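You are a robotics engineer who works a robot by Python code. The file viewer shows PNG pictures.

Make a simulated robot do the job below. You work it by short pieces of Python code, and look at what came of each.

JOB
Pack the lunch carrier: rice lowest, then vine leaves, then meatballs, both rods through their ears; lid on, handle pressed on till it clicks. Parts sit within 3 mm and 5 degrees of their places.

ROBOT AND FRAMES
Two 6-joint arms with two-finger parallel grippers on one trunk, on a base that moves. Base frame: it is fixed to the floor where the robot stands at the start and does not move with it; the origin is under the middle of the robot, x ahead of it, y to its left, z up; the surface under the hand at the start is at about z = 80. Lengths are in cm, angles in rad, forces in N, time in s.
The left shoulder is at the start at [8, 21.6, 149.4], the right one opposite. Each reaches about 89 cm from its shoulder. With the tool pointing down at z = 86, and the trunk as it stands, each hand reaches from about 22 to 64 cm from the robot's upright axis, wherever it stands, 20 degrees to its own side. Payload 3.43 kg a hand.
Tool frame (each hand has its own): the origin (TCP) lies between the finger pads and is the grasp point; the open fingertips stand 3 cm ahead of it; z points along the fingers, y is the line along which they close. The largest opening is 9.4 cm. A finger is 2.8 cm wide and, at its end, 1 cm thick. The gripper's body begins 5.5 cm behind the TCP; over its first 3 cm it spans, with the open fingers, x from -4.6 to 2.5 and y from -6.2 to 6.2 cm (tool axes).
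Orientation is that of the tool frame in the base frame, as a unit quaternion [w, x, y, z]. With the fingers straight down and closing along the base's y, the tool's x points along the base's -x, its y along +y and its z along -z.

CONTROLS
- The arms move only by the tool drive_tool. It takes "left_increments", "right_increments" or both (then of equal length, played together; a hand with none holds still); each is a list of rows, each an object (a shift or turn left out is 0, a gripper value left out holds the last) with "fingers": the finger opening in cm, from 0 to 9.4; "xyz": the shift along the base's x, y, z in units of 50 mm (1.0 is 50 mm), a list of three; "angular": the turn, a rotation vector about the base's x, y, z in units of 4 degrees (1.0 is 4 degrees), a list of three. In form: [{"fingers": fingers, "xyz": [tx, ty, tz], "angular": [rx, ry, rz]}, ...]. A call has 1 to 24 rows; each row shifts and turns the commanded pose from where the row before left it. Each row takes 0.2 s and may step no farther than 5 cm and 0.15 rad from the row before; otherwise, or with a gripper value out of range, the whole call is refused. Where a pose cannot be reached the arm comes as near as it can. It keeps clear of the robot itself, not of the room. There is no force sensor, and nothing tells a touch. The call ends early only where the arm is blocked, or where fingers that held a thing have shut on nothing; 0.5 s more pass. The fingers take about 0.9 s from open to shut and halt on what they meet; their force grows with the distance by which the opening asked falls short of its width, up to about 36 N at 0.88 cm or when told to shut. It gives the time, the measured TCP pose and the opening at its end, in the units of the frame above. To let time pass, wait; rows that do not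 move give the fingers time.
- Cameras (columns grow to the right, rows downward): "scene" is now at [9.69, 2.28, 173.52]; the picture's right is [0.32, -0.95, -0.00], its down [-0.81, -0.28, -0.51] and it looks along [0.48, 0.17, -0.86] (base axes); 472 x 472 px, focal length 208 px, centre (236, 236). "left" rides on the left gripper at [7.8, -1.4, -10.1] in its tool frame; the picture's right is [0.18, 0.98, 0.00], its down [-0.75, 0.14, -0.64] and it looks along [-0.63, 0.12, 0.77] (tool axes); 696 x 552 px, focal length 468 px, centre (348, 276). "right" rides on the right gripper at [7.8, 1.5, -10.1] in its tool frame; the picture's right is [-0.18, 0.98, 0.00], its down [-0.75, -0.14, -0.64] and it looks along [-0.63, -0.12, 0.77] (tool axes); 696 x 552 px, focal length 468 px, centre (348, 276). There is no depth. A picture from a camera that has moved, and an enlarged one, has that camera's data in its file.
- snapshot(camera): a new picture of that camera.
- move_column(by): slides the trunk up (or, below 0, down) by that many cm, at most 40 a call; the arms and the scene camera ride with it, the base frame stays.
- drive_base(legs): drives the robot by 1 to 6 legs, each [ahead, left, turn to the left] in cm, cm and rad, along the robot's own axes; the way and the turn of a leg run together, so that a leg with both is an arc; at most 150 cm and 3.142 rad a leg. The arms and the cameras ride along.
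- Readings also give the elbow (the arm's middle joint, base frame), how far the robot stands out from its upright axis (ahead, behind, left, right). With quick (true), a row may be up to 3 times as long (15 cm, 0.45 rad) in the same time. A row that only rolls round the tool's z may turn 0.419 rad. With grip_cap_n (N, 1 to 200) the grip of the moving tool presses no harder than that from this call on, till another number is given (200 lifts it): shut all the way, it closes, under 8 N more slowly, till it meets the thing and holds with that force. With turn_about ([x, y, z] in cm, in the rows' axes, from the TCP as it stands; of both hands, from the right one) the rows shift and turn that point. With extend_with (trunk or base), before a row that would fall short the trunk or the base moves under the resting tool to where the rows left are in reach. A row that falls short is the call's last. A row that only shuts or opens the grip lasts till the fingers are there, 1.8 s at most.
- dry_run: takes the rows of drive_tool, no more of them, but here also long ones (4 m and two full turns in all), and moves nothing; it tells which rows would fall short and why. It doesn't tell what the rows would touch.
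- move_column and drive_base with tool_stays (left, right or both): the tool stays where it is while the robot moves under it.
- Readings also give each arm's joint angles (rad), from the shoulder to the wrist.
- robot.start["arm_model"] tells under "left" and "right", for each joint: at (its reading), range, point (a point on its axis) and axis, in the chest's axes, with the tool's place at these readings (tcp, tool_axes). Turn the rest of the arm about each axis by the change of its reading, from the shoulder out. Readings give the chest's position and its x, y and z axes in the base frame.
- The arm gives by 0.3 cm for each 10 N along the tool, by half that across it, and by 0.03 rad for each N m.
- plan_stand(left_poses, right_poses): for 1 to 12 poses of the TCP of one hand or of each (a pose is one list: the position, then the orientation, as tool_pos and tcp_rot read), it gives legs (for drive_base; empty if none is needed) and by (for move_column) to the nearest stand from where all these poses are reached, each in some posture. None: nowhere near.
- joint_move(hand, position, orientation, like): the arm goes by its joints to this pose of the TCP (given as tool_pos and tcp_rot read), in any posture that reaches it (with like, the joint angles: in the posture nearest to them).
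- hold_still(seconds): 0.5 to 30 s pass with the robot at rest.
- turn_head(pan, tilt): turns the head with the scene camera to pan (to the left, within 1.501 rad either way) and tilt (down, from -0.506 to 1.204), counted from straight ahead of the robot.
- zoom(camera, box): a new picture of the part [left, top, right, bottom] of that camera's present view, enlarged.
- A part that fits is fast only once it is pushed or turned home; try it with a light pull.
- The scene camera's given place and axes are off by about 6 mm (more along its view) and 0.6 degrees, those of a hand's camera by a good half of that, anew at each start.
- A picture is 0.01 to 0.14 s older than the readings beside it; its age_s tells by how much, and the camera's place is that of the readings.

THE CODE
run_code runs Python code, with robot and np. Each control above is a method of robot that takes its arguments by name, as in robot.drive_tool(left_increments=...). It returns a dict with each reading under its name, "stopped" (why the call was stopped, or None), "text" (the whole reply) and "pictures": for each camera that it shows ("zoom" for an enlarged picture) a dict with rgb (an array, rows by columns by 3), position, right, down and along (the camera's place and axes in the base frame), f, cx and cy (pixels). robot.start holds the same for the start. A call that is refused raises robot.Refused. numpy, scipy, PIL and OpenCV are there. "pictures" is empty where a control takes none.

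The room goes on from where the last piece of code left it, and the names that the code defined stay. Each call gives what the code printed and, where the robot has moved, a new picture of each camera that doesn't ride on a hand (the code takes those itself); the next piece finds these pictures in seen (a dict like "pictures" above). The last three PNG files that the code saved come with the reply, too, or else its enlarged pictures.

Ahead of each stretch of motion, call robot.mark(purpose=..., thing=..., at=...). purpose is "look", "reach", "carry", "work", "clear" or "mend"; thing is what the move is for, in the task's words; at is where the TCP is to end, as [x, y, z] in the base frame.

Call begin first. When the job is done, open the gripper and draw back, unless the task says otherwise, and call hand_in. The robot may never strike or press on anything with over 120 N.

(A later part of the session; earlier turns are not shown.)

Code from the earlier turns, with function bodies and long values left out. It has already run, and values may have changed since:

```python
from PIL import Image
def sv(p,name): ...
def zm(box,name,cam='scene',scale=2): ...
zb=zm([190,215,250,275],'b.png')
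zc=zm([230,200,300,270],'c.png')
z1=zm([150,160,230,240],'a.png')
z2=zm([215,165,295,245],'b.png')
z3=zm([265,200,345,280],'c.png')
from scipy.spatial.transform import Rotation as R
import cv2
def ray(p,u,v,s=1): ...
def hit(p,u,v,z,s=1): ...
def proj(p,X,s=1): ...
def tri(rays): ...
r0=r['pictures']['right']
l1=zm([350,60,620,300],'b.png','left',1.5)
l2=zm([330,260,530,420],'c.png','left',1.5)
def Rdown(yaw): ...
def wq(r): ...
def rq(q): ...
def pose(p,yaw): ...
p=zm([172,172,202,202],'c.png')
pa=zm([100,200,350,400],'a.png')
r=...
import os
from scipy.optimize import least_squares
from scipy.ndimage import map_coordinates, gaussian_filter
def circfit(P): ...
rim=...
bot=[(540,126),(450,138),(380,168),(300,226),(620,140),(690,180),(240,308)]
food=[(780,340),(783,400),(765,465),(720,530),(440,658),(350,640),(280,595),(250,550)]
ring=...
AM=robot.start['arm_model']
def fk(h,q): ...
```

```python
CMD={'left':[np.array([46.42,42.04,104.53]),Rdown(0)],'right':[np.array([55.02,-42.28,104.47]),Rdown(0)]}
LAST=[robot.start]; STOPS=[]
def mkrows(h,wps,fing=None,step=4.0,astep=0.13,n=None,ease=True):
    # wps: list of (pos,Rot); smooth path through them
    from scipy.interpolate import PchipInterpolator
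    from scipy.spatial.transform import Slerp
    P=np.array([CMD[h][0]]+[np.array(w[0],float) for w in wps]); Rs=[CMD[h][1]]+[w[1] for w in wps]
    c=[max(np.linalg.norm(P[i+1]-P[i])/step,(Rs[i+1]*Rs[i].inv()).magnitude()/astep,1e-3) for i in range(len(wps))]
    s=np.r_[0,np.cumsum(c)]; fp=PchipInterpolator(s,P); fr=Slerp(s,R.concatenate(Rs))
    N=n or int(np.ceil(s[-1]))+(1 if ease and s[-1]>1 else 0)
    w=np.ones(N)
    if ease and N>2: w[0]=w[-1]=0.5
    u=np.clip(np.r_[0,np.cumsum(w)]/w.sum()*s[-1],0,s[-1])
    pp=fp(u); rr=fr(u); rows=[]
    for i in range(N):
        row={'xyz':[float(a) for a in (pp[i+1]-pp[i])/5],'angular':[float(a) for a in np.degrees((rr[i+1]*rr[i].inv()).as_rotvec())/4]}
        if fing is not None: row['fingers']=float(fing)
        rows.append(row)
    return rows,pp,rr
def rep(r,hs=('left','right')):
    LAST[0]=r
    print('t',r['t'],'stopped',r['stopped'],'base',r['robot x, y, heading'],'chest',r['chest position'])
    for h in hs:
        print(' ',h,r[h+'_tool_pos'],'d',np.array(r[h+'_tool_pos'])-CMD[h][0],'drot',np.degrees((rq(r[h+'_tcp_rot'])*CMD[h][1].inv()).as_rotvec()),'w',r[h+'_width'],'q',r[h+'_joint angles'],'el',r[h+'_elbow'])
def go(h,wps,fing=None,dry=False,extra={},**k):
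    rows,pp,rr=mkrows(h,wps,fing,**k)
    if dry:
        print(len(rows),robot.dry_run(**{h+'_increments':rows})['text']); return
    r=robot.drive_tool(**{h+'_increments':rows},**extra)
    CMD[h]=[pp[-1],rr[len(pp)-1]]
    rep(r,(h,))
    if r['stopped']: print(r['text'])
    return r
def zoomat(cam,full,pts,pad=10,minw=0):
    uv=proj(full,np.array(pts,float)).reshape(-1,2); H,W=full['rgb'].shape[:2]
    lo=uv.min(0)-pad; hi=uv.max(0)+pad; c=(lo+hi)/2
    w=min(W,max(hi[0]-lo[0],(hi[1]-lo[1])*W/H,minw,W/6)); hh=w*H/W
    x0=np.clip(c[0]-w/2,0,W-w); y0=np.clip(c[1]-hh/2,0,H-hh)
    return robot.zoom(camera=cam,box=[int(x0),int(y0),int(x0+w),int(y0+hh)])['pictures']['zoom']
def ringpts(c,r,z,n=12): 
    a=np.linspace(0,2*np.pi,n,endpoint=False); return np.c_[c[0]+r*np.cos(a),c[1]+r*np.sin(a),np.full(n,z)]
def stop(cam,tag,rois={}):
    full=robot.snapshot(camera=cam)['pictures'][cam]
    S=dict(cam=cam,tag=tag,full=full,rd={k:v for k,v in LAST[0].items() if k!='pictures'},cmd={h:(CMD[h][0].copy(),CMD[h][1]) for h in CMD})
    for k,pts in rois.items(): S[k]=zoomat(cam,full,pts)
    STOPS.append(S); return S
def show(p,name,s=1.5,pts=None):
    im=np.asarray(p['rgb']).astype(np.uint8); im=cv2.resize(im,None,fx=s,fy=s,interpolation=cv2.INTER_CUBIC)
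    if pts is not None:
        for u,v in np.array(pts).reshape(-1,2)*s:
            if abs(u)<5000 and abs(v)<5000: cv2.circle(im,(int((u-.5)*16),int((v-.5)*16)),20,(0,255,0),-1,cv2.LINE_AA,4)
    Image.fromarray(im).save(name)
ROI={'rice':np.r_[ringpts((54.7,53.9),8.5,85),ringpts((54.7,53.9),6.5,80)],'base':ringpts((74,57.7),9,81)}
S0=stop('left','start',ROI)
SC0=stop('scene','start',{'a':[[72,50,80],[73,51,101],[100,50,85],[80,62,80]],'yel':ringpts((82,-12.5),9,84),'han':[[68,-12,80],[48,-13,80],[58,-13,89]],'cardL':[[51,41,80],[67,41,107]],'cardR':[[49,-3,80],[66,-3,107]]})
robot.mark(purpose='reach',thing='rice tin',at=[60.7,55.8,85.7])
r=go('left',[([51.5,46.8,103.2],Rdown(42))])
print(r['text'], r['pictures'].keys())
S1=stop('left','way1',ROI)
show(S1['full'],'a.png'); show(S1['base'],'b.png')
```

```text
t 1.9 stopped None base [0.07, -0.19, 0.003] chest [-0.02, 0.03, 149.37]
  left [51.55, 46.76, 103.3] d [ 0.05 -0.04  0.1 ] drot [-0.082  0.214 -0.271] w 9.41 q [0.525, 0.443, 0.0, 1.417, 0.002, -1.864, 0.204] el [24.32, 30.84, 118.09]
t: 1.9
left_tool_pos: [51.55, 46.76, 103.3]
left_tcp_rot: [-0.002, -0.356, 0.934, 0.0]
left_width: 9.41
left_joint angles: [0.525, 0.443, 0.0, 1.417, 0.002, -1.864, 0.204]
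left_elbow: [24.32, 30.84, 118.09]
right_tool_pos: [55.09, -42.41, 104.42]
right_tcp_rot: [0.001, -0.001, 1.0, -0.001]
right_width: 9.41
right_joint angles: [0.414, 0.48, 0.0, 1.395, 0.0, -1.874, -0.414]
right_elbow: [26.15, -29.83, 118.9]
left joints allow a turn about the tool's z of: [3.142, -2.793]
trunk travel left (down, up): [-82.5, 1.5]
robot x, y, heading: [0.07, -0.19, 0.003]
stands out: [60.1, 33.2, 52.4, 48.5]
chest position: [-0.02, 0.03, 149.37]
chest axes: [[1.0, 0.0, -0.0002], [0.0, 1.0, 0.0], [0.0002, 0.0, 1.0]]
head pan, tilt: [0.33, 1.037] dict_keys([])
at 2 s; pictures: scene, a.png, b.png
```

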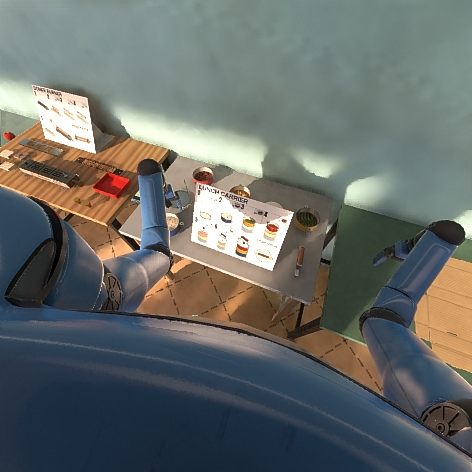

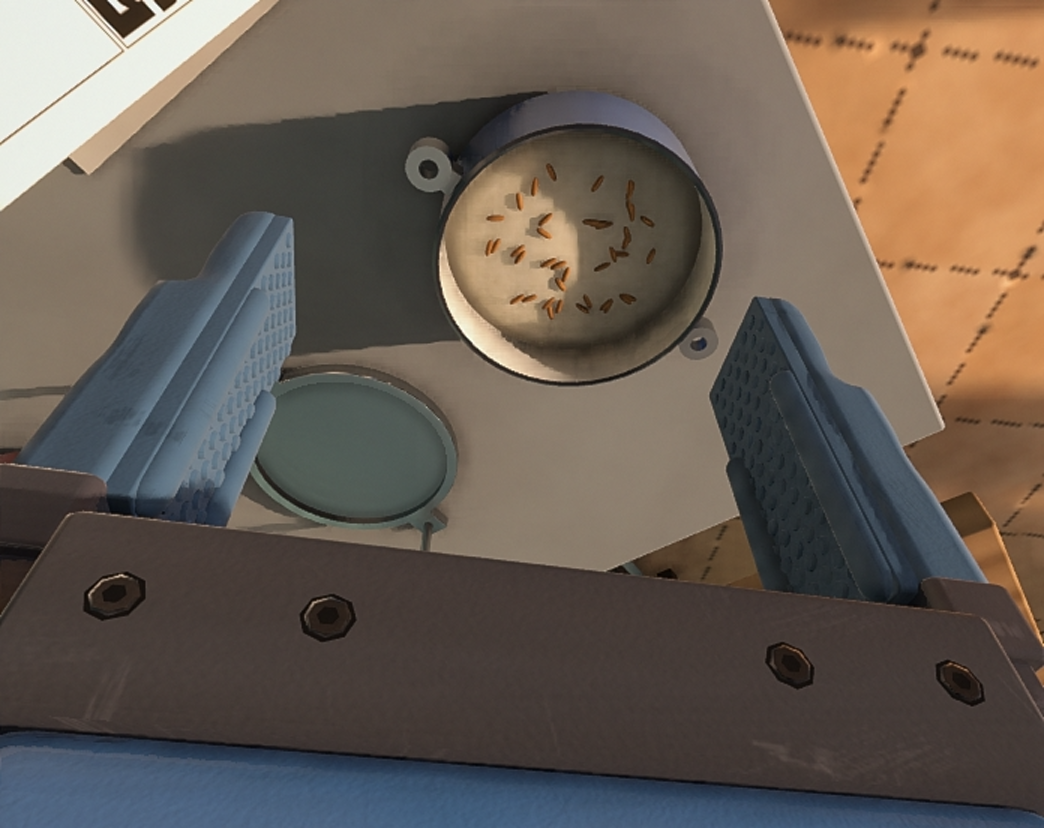

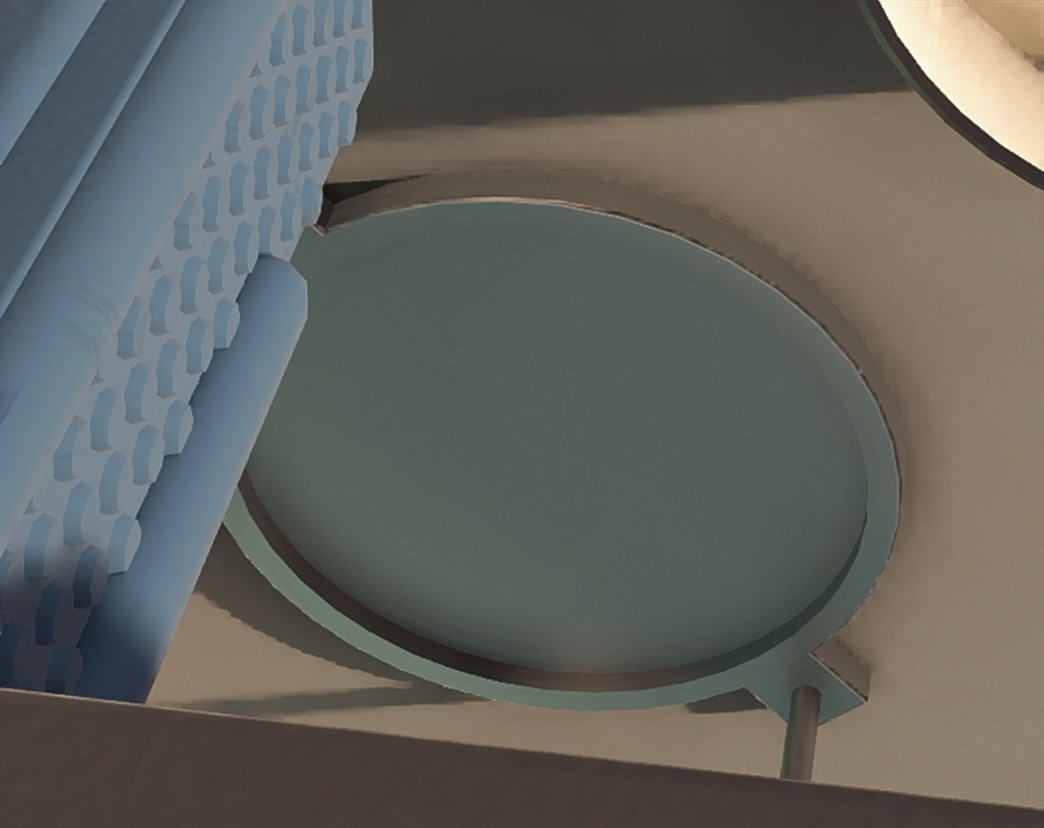

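```python
def camR(p): return np.c_[p['right'],p['down'],p['along']]
def fkw(rd,h):
    p,Rt,pts=fk(h,rd[h+'_joint angles']); C=np.array(rd['chest axes']).T; c=np.array(rd['chest position'])
    return C@p+c, R.from_matrix(C@Rt)
def chk(S):
    h=S['cam']; rd=S['rd']; p=S['full']
    for nm,(t,Rt) in (('read',(np.array(rd[h+'_tool_pos']),rq(rd[h+'_tcp_rot']))),('fk',fkw(rd,h)),('cmd',S['cmd'][h])):
        print(S['tag'],nm,Rt.inv().apply(p['position']-t),np.degrees((Rt.inv()*R.from_matrix(camR(p))).as_rotvec()))
r=go('left',[([57,52.5,101],Rdown(100))],fing=3.0)
S2=stop('left','way2',ROI)
for S in (S0,S1,S2): chk(S)
show(S2['full'],'a.png')
r=robot.drive_base(legs=[[23,37.5,0]],tool_stays='left'); print(r['text'])
CMD['right'][0]=CMD['right'][0]+np.array([23,37.5,0])
rep(r)
S3=stop('left','way3',ROI); show(S3['full'],'b.png'); chk(S3)
```

```text
t 4.5 stopped None base [0.07, -0.19, 0.003] chest [-0.04, 0.03, 149.37]
  left [57.09, 52.54, 100.9] d [ 0.09  0.04 -0.1 ] drot [-0.    -0.     0.139] w 2.99 q [0.562, 0.695, 0.0, 0.915, 0.0, -1.609, 1.185] el [29.76, 35.68, 124.05]
start read [  7.8   -1.51 -10.04] [-33.195 -27.56   76.045]
start fk [ 7.623 -1.508 -9.977] [-33.071 -27.513  76.058]
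start cmd [  7.64  -1.48 -10.01] [-33.195 -27.56   76.045]
way1 read [  7.659  -1.469 -10.054] [-33.16  -27.623  75.814]
way1 fk [  7.617  -1.548 -10.104] [-33.292 -27.557  75.863]
way1 cmd [  7.618  -1.511 -10.18 ] [-33.033 -27.488  76.147]
way2 read [  7.89   -1.403 -10.15 ] [-33.239 -27.583  76.007]
way2 fk [  7.839  -1.554 -10.061] [-33.283 -27.499  76.   ]
way2 cmd [  7.863  -1.518 -10.05 ] [-33.264 -27.535  75.874]
t: 13.5
left_tool_pos: [56.88, 52.54, 100.91]
left_tcp_rot: [0.0, 0.768, -0.64, 0.0]
left_width: 2.99
left_joint angles: [-0.251, -0.211, 0.0, 2.161, -0.002, -1.95, 1.997]
left_elbow: [26.96, 59.92, 113.28]
right_tool_pos: [78.12, -4.49, 104.42]
right_tcp_rot: [0.0, -0.003, 1.0, 0.0]
right_width: 9.41
right_joint angles: [0.414, 0.48, 0.0, 1.395, 0.0, -1.874, -0.414]
right_elbow: [49.42, 8.04, 119.03]
trunk travel left (down, up): [-82.5, 1.5]
robot x, y, heading: [22.9, 37.2, -0.001]
stands out: [60.1, 40.6, 36.7, 48.4]
chest position: [22.95, 37.51, 149.35]
chest axes: [[1.0, 0.0046, -0.0004], [-0.0046, 1.0, -0.0003], [0.0004, 0.0003, 1.0]]
head pan, tilt: [0.33, 1.037]
t 13.5 stopped None base [22.9, 37.2, -0.001] chest [22.95, 37.51, 149.35]
  left [56.88, 52.54, 100.91] d [-0.12  0.04 -0.09] drot [-0.    -0.     0.389] w 2.99 q [-0.251, -0.211, 0.0, 2.161, -0.002, -1.95, 1.997] el [26.96, 59.92, 113.28]
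  right [78.12, -4.49, 104.42] d [ 0.1   0.29 -0.05] drot [0.    0.    0.344] w 9.41 q [0.414, 0.48, 0.0, 1.395, 0.0, -1.874, -0.414] el [49.42, 8.04, 119.03]
way3 read [  7.884  -1.523 -10.06 ] [-33.32  -27.581  76.061]
way3 fk [  7.883  -1.511 -10.022] [-33.302 -27.477  76.055]
way3 cmd [ 7.813 -1.466 -9.97 ] [-33.387 -27.446  75.692]
at 14 s; pictures: scene, a.png, b.png
```

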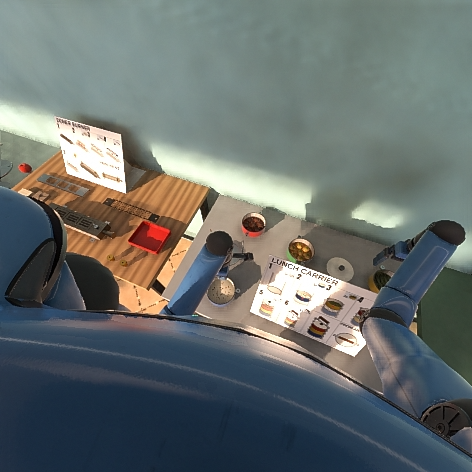

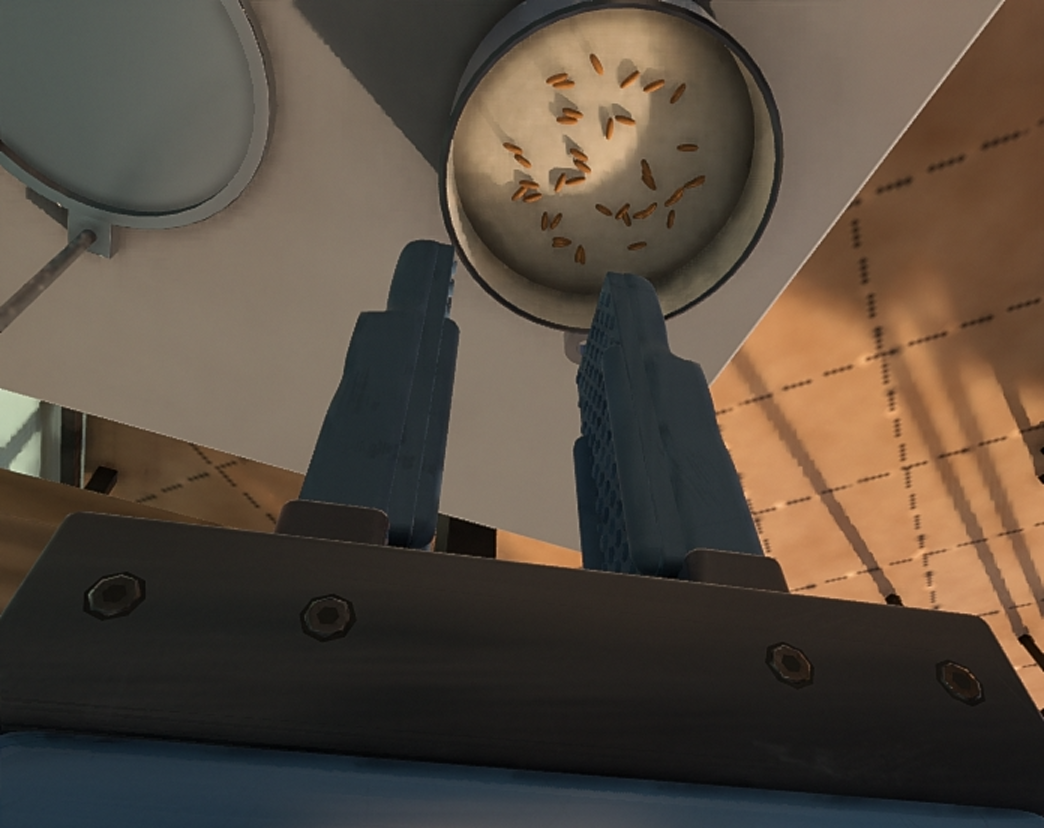

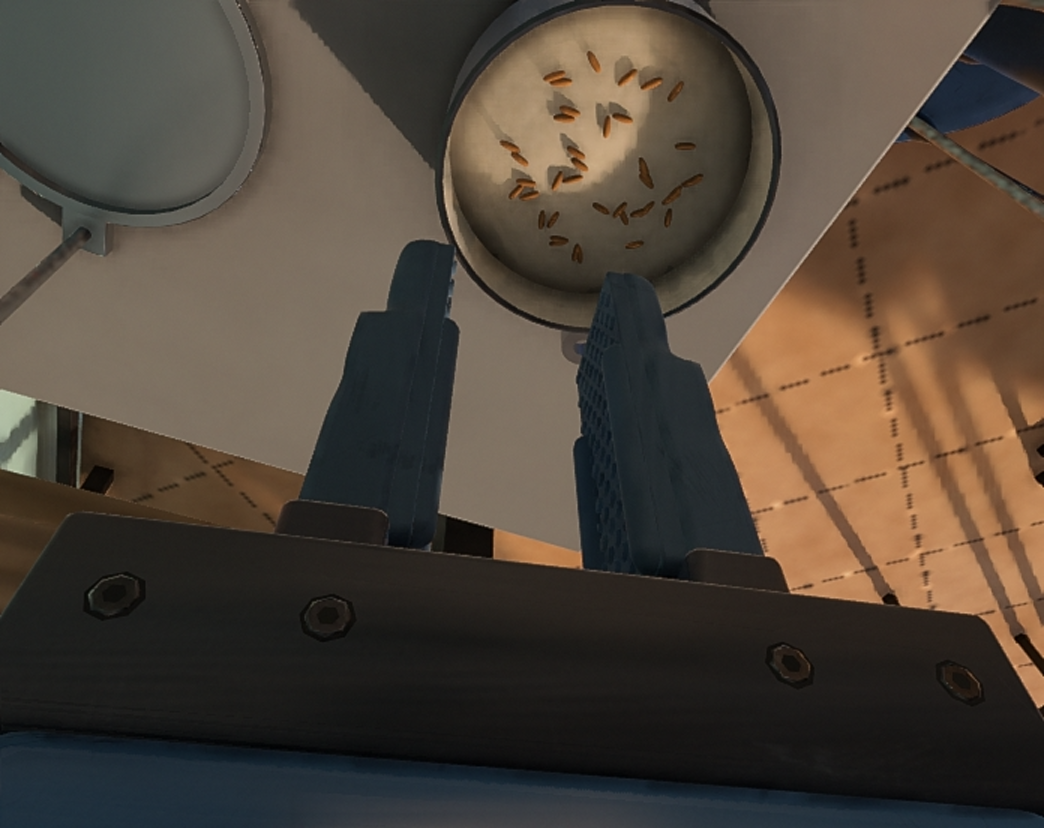

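```python
SC1=stop('scene','stand',{'base':np.r_[ringpts((74,57.7),9,80),[[74,50,101],[74.4,65,101]]],'red':ringpts((93,52),9.5,84),'lid':ringpts((84,7),9,81),'cardL':[[60,41,96],[70,41,110]],'cardR':[[60,-3,96],[68,-3,110]],'rice':ringpts((54.7,53.9),9.5,84),'all':[[50,70,80],[105,70,80],[100,-20,80],[50,-5,80]]})
show(SC1['base'],'a.png',2); show(SC1['all'],'b.png',2); show(SC1['lid'],'c.png',2)
print({k:v for k,v in SC1['full'].items() if k!='rgb'})
```

```text
{'position': array([ 32.58,  39.8 , 173.52]), 'right': array([ 0.329, -0.944,  0.   ]), 'down': array([-0.813, -0.283, -0.509]), 'along': array([ 0.48 ,  0.167, -0.861]), 'f': 207.6, 'cx': 236.0, 'cy': 236.0, 'age_s': 0.079}
at 14 s; pictures: a.png, b.png, c.png
```

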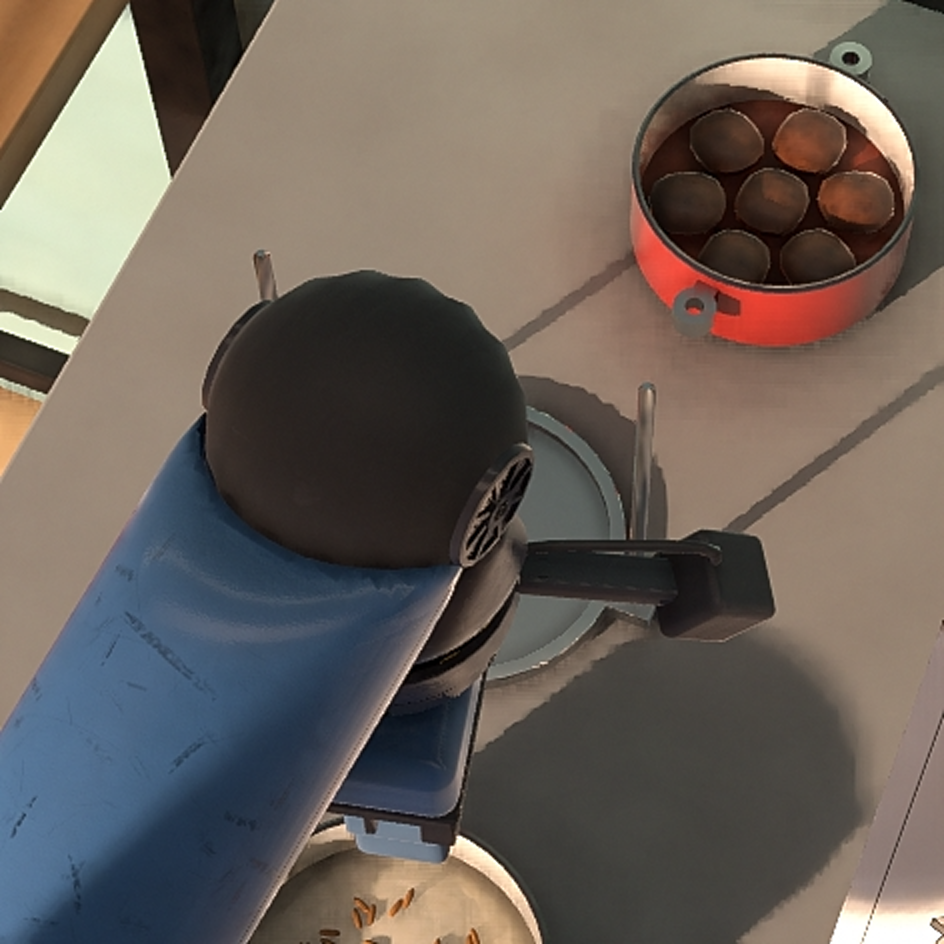

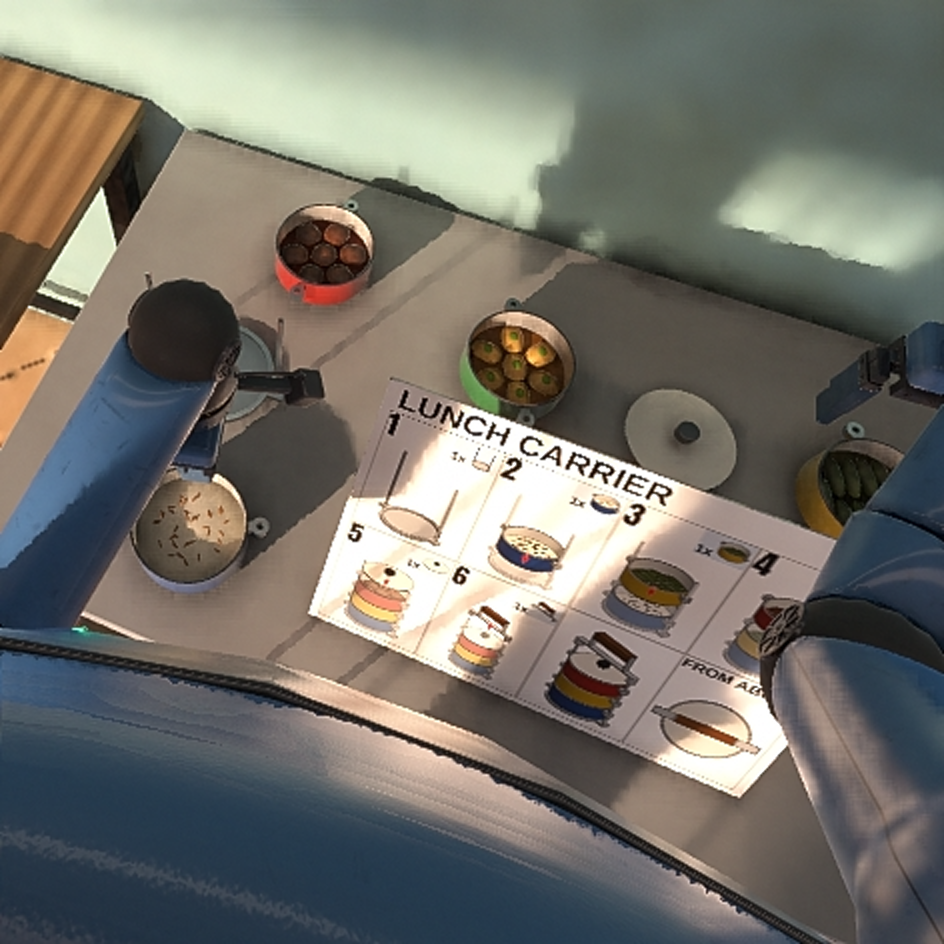

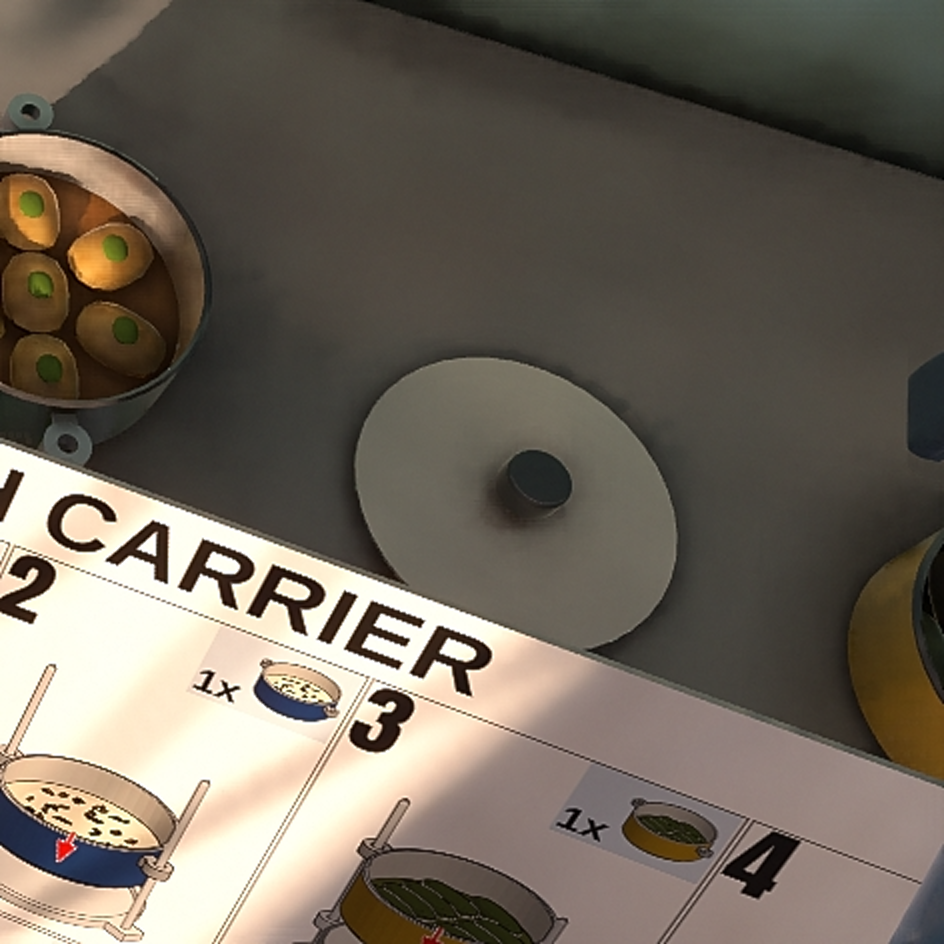

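```python
def tile(ps,name,s=1):
    ims=[cv2.resize(np.asarray(p['rgb']).astype(np.uint8),None,fx=s,fy=s,interpolation=cv2.INTER_CUBIC) for p in ps]
    while len(ims)%2: ims.append(ims[0]*0)
    Image.fromarray(np.vstack([np.hstack(ims[i:i+2]) for i in range(0,len(ims),2)])).save(name)
tile([SC0['cardL'],SC0['cardR'],SC1['cardL'],SC1['cardR']],'a.png')
show(SC1['red'],'b.png',2); show(SC1['rice'],'c.png',2)
```

```text
at 14 s; pictures: a.png, b.png, c.png
```

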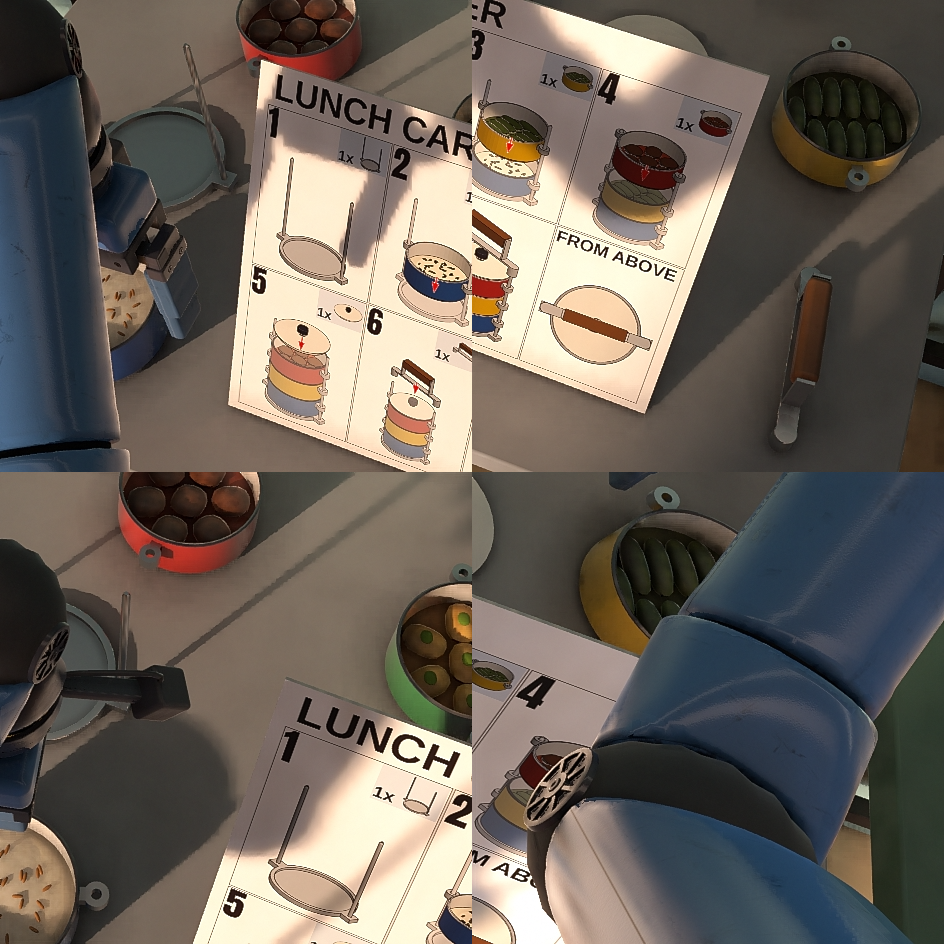

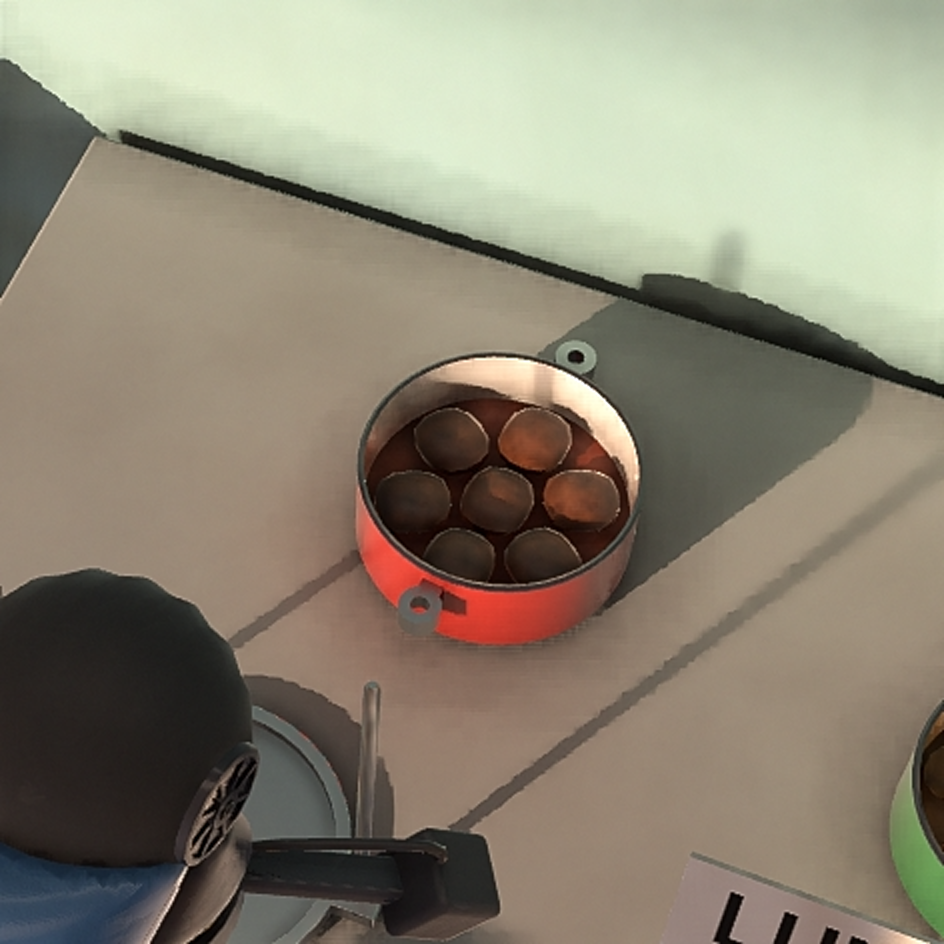

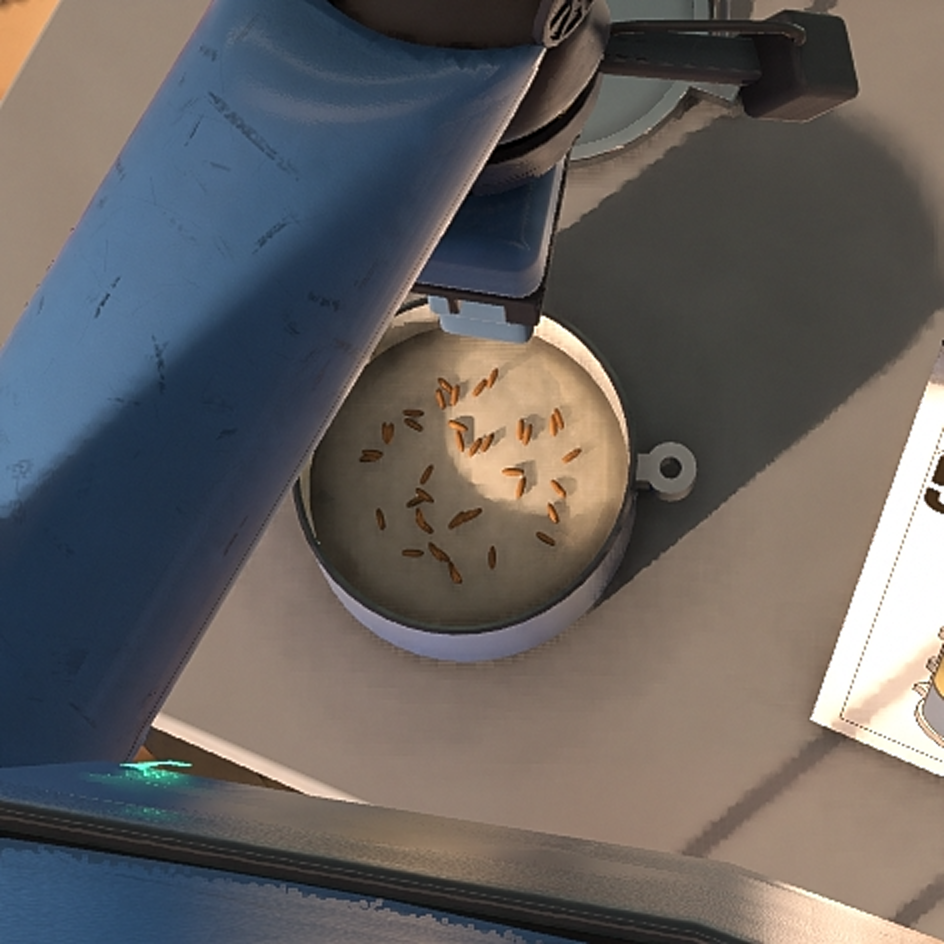

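```python
PV={}; PRI={}; OBS=[]
def par(n,v,sig):
    v=np.atleast_1d(np.array(v,float)); PV[n]=v.copy(); PRI[n]=(v.copy(),np.broadcast_to(np.array(sig,float),v.shape).copy())
d2r=np.pi/180
MT={'left':(np.array([7.8,-1.45,-10.08]),R.from_rotvec(np.array([-33.23,-27.55,76.0])*d2r)),'right':(np.array([7.8,1.48,-10.08]),Rdown(0).inv()*R.from_matrix(camR(r0)))}
par('m_scene',np.zeros(6),[.6,.6,1.0,.6*d2r,.6*d2r,.6*d2r])
for h in ('left','right'): par('m_'+h,np.zeros(6),[.3,.3,.5,.35*d2r,.35*d2r,.35*d2r])
def tool_nom(S,h):
    key='tn_'+h
    if key not in S:
        rd=S['rd']; L=[(np.array(rd[h+'_tool_pos']),rq(rd[h+'_tcp_rot'])),fkw(rd,h)]; w=[1,2]
        if S['cam']==h:
            Rt=R.from_matrix(camR(S['full']))*MT[h][1].inv(); L.append((S['full']['position']-Rt.apply(MT[h][0]),Rt)); w.append(0.7)
        S[key]=(np.average([a for a,b in L],0,w),R.concatenate([b for a,b in L]).mean(w).as_matrix())
    return S[key]
def rv(v): return cv2.Rodrigues(np.array(v,float))[0]
def toolp(S,h,V):
    k='s_%s_%s'%(h,S['tag'])
    if k not in PV: par(k,np.zeros(6),[.06]*3+[.08*d2r]*3)
    e=V[k] if k in V else PV[k]; t,Rt=tool_nom(S,h); return t+e[:3],rv(e[3:])@Rt
def campose(S,V):
    c=S['cam']; m=V['m_'+c]
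    if c=='scene':
        S=S.get('same',S)
        k='s_scene_'+S['tag']
        if k not in PV: par(k,np.zeros(6),[.1]*3+[.08*d2r]*3)
        e=V[k] if k in V else PV[k]
        if 'Rc' not in S: S['Rc']=R.from_matrix(camR(S['full'])).as_matrix()
        o=S['full']['position']+e[:3]; Rc=rv(e[3:])@S['Rc']
    else:
        t,Rt=toolp(S,c,V); o=t+Rt@MT[c][0]; Rc=Rt@MT[c][1].as_matrix()
    return o+Rc@m[:3],Rc@rv(m[3:])
def cp(S,k='full',V=None):
    o,Rc=campose(S,V or PV); p=dict(S[k]); p.update(position=o,right=Rc[:,0],down=Rc[:,1],along=Rc[:,2]); return p
def nrm(p,uv,s=1):
    uv=np.array(uv,float).reshape(-1,2)/s; return np.c_[(uv[:,0]-p['cx'])/p['f'],(uv[:,1]-p['cy'])/p['f'],np.ones(len(uv))]
def addpt(S,k,uv,s,fn,name,sig=1.5):
    campose(S,PV); OBS.append(dict(t='p',S=S,n=nrm(S[k],uv,s),fn=fn,sig=np.hypot(sig/s/S[k]['f'],2e-4),name=name))
def addcirc(S,k,uv,s,fn,name,sig=0.02):
    # fn(V)-> centre, Rot matrix, radius, band height
    campose(S,PV); n=nrm(S[k],uv,s); OBS.append(dict(t='c',S=S,n=n,fn=fn,sig=sig*max(1,np.sqrt(len(n)/15)),name=name))
def ores(ob,V,cache):
    S=ob['S']
    if id(S) not in cache: cache[id(S)]=campose(S,V)
    o,Rc=cache[id(S)]
    if ob['t']=='p':
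        X=(np.asarray(ob['fn'](V))-o)@Rc; return (X[:2]/X[2]-ob['n'][0,:2])
    if ob['t']=='l':
        a,d=ob['fn'](V); nn=np.cross(a-o,d)@Rc; return ob['n']@nn/np.linalg.norm(nn[:2])
    c,Ro,r,hb=ob['fn'](V); ol=(o-c)@Ro; d=ob['n']@Rc.T@Ro
    f=lambda z: np.linalg.norm((ol+d*((z-ol[2])/d[:,2])[:,None])[:,:2],axis=1)-r
    return f(0) if hb==0 else (np.maximum(f(0),f(-hb)) if hb>0 else np.minimum(f(0),f(hb)))
def solve(pr=(),verbose=True,only=None):
    for ob in OBS: ores(ob,PV,{})
    names=list(PV) if only is None else only; sl={}; i=0
    for n in names: sl[n]=slice(i,i+len(PV[n])); i+=len(PV[n])
    mu=np.concatenate([PRI[n][0] for n in names]); sg=np.concatenate([PRI[n][1] for n in names])
    def F(x):
        V=dict(PV); V.update({n:x[sl[n]] for n in names}); cache={}
        return np.concatenate([(x-mu)/sg]+[ores(ob,V,cache)/ob['sig'] for ob in OBS])
    x=np.concatenate([PV[n] for n in names])
    for it in range(8):
        f0=F(x); J=np.array([(F(x+1e-6*np.eye(1,len(x),j)[0])-f0)/1e-6 for j in range(len(x))]).T
        w=np.ones(len(f0)); w[len(x):]=1/np.sqrt(np.maximum(1,np.abs(f0[len(x):])/2.5))
        J=J*w[:,None]; dx=-np.linalg.solve(J.T@J,J.T@(f0*w)); x=x+dx
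        if np.abs(dx).max()<3e-3: break
    sd=np.sqrt(np.diag(np.linalg.inv(J.T@J)))
    for n in names: PV[n]=x[sl[n]]
    print('it',it,'chi2',(F(x)**2).sum(),'prior',(F(x)[:len(x)]**2).sum())
    for n in pr: print(n,PV[n],'+-',sd[sl[n]])
    for ob in OBS:
        e=ores(ob,PV,{}); q=np.sqrt(((e/ob['sig'])**2).mean())
        if verbose is True or q>1.5 or (verbose and ob['S']['tag'] in verbose): print('  ',ob['S']['cam'],ob['S']['tag'],ob['name'],(e/ob['sig']).round(1) if ob['t']=='p' else 'n %d rms %.4f'%(len(e),np.sqrt((e**2).mean())))
par('Rin',6.2,1);par('zrim',85,3);par('hb',.12,.1);par('dear',.7,.5);par('L',7.6,1);par('Rb',6.65,1);par('zb',81.2,3);par('ztip',100,5)
par('rice',[54.7,53.9,107.7*d2r],[5,5,1]);par('base',[74,57.7,88*d2r],[5,5,1]);par('red',[93,52,-10.6*d2r],[5,5,1]);par('yel',[82,-12.5,15*d2r],[5,5,1])
I3=np.eye(3)
def ear(n,sg): return lambda V: np.array([V[n][0]+sg*V['L'][0]*np.cos(V[n][2]),V[n][1]+sg*V['L'][0]*np.sin(V[n][2]),V['zrim'][0]-V['dear'][0]])
def rod(sg,z,n='base'): return lambda V: np.array([V[n][0]+sg*V['L'][0]*np.cos(V[n][2]),V[n][1]+sg*V['L'][0]*np.sin(V[n][2]),V[z][0]])
def rimf(n): return lambda V:(np.array([V[n][0],V[n][1],V['zrim'][0]]),I3,V['Rin'][0],max(V['hb'][0],1e-3))
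ringf=lambda V:(np.array([V['base'][0],V['base'][1],V['zb'][0]]),I3,V['Rb'][0],0)
def free(n,x):
    if n not in PV: par(n,x,20)
    return lambda V:V[n]
S0['l1']=l1;S0['l2']=l2; SC0['z1']=z1;SC0['z2']=z2;SC0['z3']=z3;SC0['zb']=zb;SC0['zc']=zc;SC0['rod']=p
print(p['f'],p['cx'])
addpt(S0,'l1',(166,529),1.5,ear('rice',-1),'earR');addpt(S0,'l1',(890,451),1.5,ear('rice',1),'earL')
addpt(S0,'l2',(252,403),1.5,rod(-1,'zb'),'footR',3)
addpt(S1,'full',(428,170),1.5,ear('rice',-1),'earR',1);addpt(S1,'full',(699,343),1.5,ear('rice',1),'earL',1)
addpt(S1,'base',(806,696),1.5,rod(1,'zb'),'footL',3)
addpt(S2,'full',(87,237),1.5,rod(1,'zb'),'footL');addpt(S3,'full',(82,234),1.5,rod(1,'zb'),'footL')
addpt(SC0,'z1',(705,88),2,ear('red',1),'red far');addpt(SC0,'rod',(752,338),2,ear('red',-1),'red near',3)
addpt(SC0,'rod',(376,239),2,rod(-1,'ztip'),'tipR',3);addpt(SC0,'z1',(478,497),2,rod(-1,'zb'),'footR',2)
addpt(SC0,'z3',(485,78),2,ear('yel',1),'yel far');addpt(SC0,'z3',(521,350),2,ear('yel',-1),'yel near')
addpt(SC1,'base',(851,59),2,ear('red',1),'red far');addpt(SC1,'base',(694,306),2,ear('red',-1),'red near')
addpt(SC1,'base',(647,386),2,rod(-1,'ztip'),'tipR');addpt(SC1,'base',(261,254),2,rod(1,'ztip'),'tipL')
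addpt(SC1,'rice',(671,467),2,ear('rice',-1),'rice earR');addpt(SC1,'cardR',(665-472,497-472),1,ear('yel',1),'yel far',1)
f=free('cTL',[66,40,107]);addpt(SC0,'z1',(552,262),2,f,'cTL');addpt(SC1,'red',(692,856),2,f,'cTL')
f=free('cBL',[51,41,80]);addpt(SC0,'zb',(19,404),2,f,'cBL',2);addpt(SC1,'rice',(811,719),2,f,'cBL');addpt(S0,'full',(296,96),1,f,'cBL',1)
f=free('cBR',[49,-2,80]);addpt(SC0,'z3',(84,836),2,f,'cBR');addpt(SC1,'all',(738,797),2,f,'cBR',1)
f=free('grn',[92,28,84]);addpt(SC0,'z2',(299,236),2,f,'grn');addpt(SC1,'lid',(30,112),2,f,'grn')
addcirc(S0,'l2',ring,1.5,ringf,'ring',.04)
solve(['m_scene','m_left','zrim','dear','L','zb','ztip','rice','base','red','yel','cTL','cBL','cBR','grn'])
```

```text
3266.3 1006.9
it 2 chi2 18.966635036702073 prior 5.423673607261722
m_scene [ 0.331  0.305  0.105 -0.005  0.002 -0.   ] +- [0.289 0.372 0.475 0.004 0.003 0.003]
m_left [ 0.144 -0.074 -0.219 -0.002 -0.002 -0.003] +- [0.134 0.235 0.29  0.003 0.003 0.004]
zrim [87.036] +- [0.627]
dear [0.643] +- [0.493]
L [7.198] +- [0.044]
zb [82.94] +- [0.43]
ztip [99.887] +- [0.403]
rice [53.464 53.15   1.886] +- [0.088 0.098 0.005]
base [72.367 57.153  1.531] +- [0.157 0.148 0.006]
red [90.635 49.94  -0.185] +- [0.269 0.184 0.006]
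yel [ 79.849 -12.882   0.264] +- [0.328 0.333 0.008]
cTL [ 64.943  38.305 108.795] +- [0.148 0.155 0.399]
cBL [49.946 39.175 82.723] +- [0.126 0.112 0.445]
cBR [47.551 -2.806 82.726] +- [0.236 0.265 0.477]
grn [90.155 26.752 86.405] +- [0.316 0.211 0.461]
   left start earR [ 0.1 -0.2]
   left start earL [-0.1 -0.5]
   left start footR [ 0.1 -0.4]
   left way1 earR [-0.2  0.2]
   left way1 earL [-0.   0.9]
   left way1 footL [ 0.4 -0.7]
   left way2 footL [ 0.  -0.2]
   left way3 footL [ 0.1 -0.3]
   scene start red far [-0.1  0. ]
   scene start red near [-0.   0.1]
   scene start tipR [-0.1  0.2]
   scene start footR [-0.2 -0.1]
   scene start yel far [0.1 0.1]
   scene start yel near [ 0.  -0.1]
   scene stand red far [0.1 0. ]
   scene stand red near [ 0.1 -0.2]
   scene stand tipR [ 0.1 -0. ]
   scene stand tipL [-0.1 -0.2]
   scene stand rice earR [0.4 0.2]
   scene stand yel far [-0.1  0.1]
   scene start cTL [ 0.4 -0.4]
   scene stand cTL [-0.3  0.3]
   scene start cBL [ 0.1 -0.1]
   scene stand cBL [-0.2 -0.1]
   left start cBL [-0.2 -0.2]
   scene start cBR [-0.2  0.2]
   scene stand cBR [ 0.4 -0.3]
   scene start grn [ 0. -0.]
   scene stand grn [-0.  0.]
   left start ring n 15 rms 0.0325
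at 14 s; pictures: none, as the robot has not moved
```

```python
def edges(p,X,Xout,w,pol=0,thr=4,sm=0.8):
    # search along the image normal for the strongest edge; pol=-1: darker toward Xout, +1 brighter, 0 any colour change
    uv=proj(p,X); t=np.gradient(uv,axis=0); t/=np.linalg.norm(t,axis=1)[:,None]; n=np.c_[-t[:,1],t[:,0]]
    n*=np.sign(((proj(p,Xout)-uv)*n).sum(1))[:,None]
    im=gaussian_filter(np.asarray(p['rgb'],float),(sm,sm,0)); H,W=im.shape[:2]; ss=np.arange(-w-.5,w+.51,.25); out=[]
    for a,b,tt in zip(uv,n,t):
        q=a+ss[:,None]*b
        if q.min()<2 or q[:,0].max()>W-2 or q[:,1].max()>H-2: continue
        pr=np.mean([[map_coordinates(im[...,c],(q+k*tt-.5).T[::-1],order=1) for c in range(3)] for k in (-1,0,1)],0)
        g=gaussian_filter(np.gradient(pr,.25,axis=1),(0,2)); g=np.sqrt((g**2).mean(0)) if pol==0 else pol*g.mean(0)
        i=g.argmax()
        if i<2 or i>len(g)-3 or g[i]<thr: continue
        d=(g[i-1]-g[i+1])/(2*(g[i-1]-2*g[i]+g[i+1])-1e-9); out.append(a+(ss[i]+.25*d)*b)
    return np.array(out).reshape(-1,2)
def ransac_circ(p,uv,c,Ro,r,tol,rt=0.15):
    o=(p['position']-c)@Ro; d=nrm(p,uv)@camR(p).T@Ro; P=(o+d*(-o[2]/d[:,2])[:,None])[:,:2]
    best=np.zeros(len(P),bool); rng=np.random.default_rng(0)
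    for i in range(400):
        cc,rr,_=circfit(P[rng.choice(len(P),3,replace=False)])
        if abs(rr-r)>rt: continue
        m=np.abs(np.linalg.norm(P-cc,axis=1)-rr)<tol
        if m.sum()>best.sum(): best=m
    return uv[best]
def findcirc(S,k,fn,wcm=.2,pol=0,thr=4,tol=.06,n=90,ang=(0,360),mask=None):
    p=cp(S,k); c,Ro,r,hb=fn(PV); a=np.linspace(ang[0],ang[1],n,endpoint=False)*d2r; U=np.c_[np.cos(a),np.sin(a),0*a]@Ro.T
    w=max(2,wcm*p['f']/np.linalg.norm(c-p['position']))
    uv=edges(p,c+r*U,c+(r+.1)*U,w,pol,thr)
    if mask is not None and len(uv): uv=uv[mask(uv)]
    if len(uv)<6: return uv[:0]
    return ransac_circ(p,uv,c,Ro,r,tol)
DBG=[]
def autoc(S,k,fn,name,sig=.025,**kw):
    uv=findcirc(S,k,fn,**kw)
    OBS[:]=[o for o in OBS if not(o['S'] is S and o['name']==name)]
    if len(uv)>=6: addcirc(S,k,uv,1,fn,name,sig)
    DBG.append((S[k],uv)); return uv
def dbg(name,w=520,cols=3):
    ims={}
    for p,uv in DBG:
        s=w/p['rgb'].shape[1]
        if id(p) not in ims:
            im=cv2.resize(np.asarray(p['rgb']).astype(np.uint8),None,fx=s,fy=s,interpolation=cv2.INTER_CUBIC); c=np.zeros((w,w,3),np.uint8); c[:im.shape[0],:im.shape[1]]=im[:w,:w]; ims[id(p)]=c
        for u,v in uv*s:
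            if abs(u)<5000 and abs(v)<5000: cv2.circle(ims[id(p)],(int((u-.5)*16),int((v-.5)*16)),14,(0,255,0),-1,cv2.LINE_AA,4)
    L=list(ims.values()); cols=min(cols,len(L))
    while len(L)%cols: L.append(L[0]*0)
    Image.fromarray(np.vstack([np.hstack(L[i:i+cols]) for i in range(0,len(L),cols)])).save(name); DBG.clear()
PV['Rin'][0]=5.82;PV['hb'][0]=.1
autoc(S0,'l1',rimf('rice'),'rim',pol=-1)
for S in (S1,S2,S3): autoc(S,'rice',rimf('rice'),'rim',pol=-1)
autoc(SC1,'rice',rimf('rice'),'rim',pol=-1); autoc(SC1,'base',rimf('red'),'rimred',pol=-1,ang=(-90,120)); autoc(SC0,'z1',rimf('red'),'rimred',pol=-1,ang=(-70,120))
autoc(S1,'base',ringf,'ring',ang=(-20,170)); autoc(S2,'base',ringf,'ring',sig=.04)
solve(['m_scene','m_left','zrim','dear','Rin','hb','Rb','L','zb','ztip','rice','base','red','yel','cTL'],verbose=False)
dbg('a.png',440)
```

```text
it 7 chi2 662.9001708979505 prior 10.4793069286847
m_scene [ 0.462  0.391  0.365 -0.005  0.001  0.001] +- [0.244 0.3   0.441 0.003 0.003 0.003]
m_left [ 0.062 -0.01  -0.168  0.001  0.    -0.   ] +- [0.081 0.227 0.273 0.002 0.003 0.003]
zrim [87.076] +- [0.369]
dear [0.66] +- [0.029]
Rin [5.741] +- [0.028]
hb [0.12] +- [0.1]
Rb [6.348] +- [0.033]
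L [7.181] +- [0.036]
zb [82.885] +- [0.382]
ztip [99.86] +- [0.36]
rice [53.411 53.103  1.883] +- [0.056 0.053 0.004]
base [72.272 57.052  1.528] +- [0.131 0.109 0.005]
red [90.451 49.829 -0.186] +- [0.229 0.15  0.006]
yel [ 79.604 -12.743   0.266] +- [0.289 0.3   0.007]
cTL [ 64.871  38.248 108.716] +- [0.124 0.123 0.373]
   scene start rimred n 90 rms 0.0975
at 14 s; pictures: a.png
```

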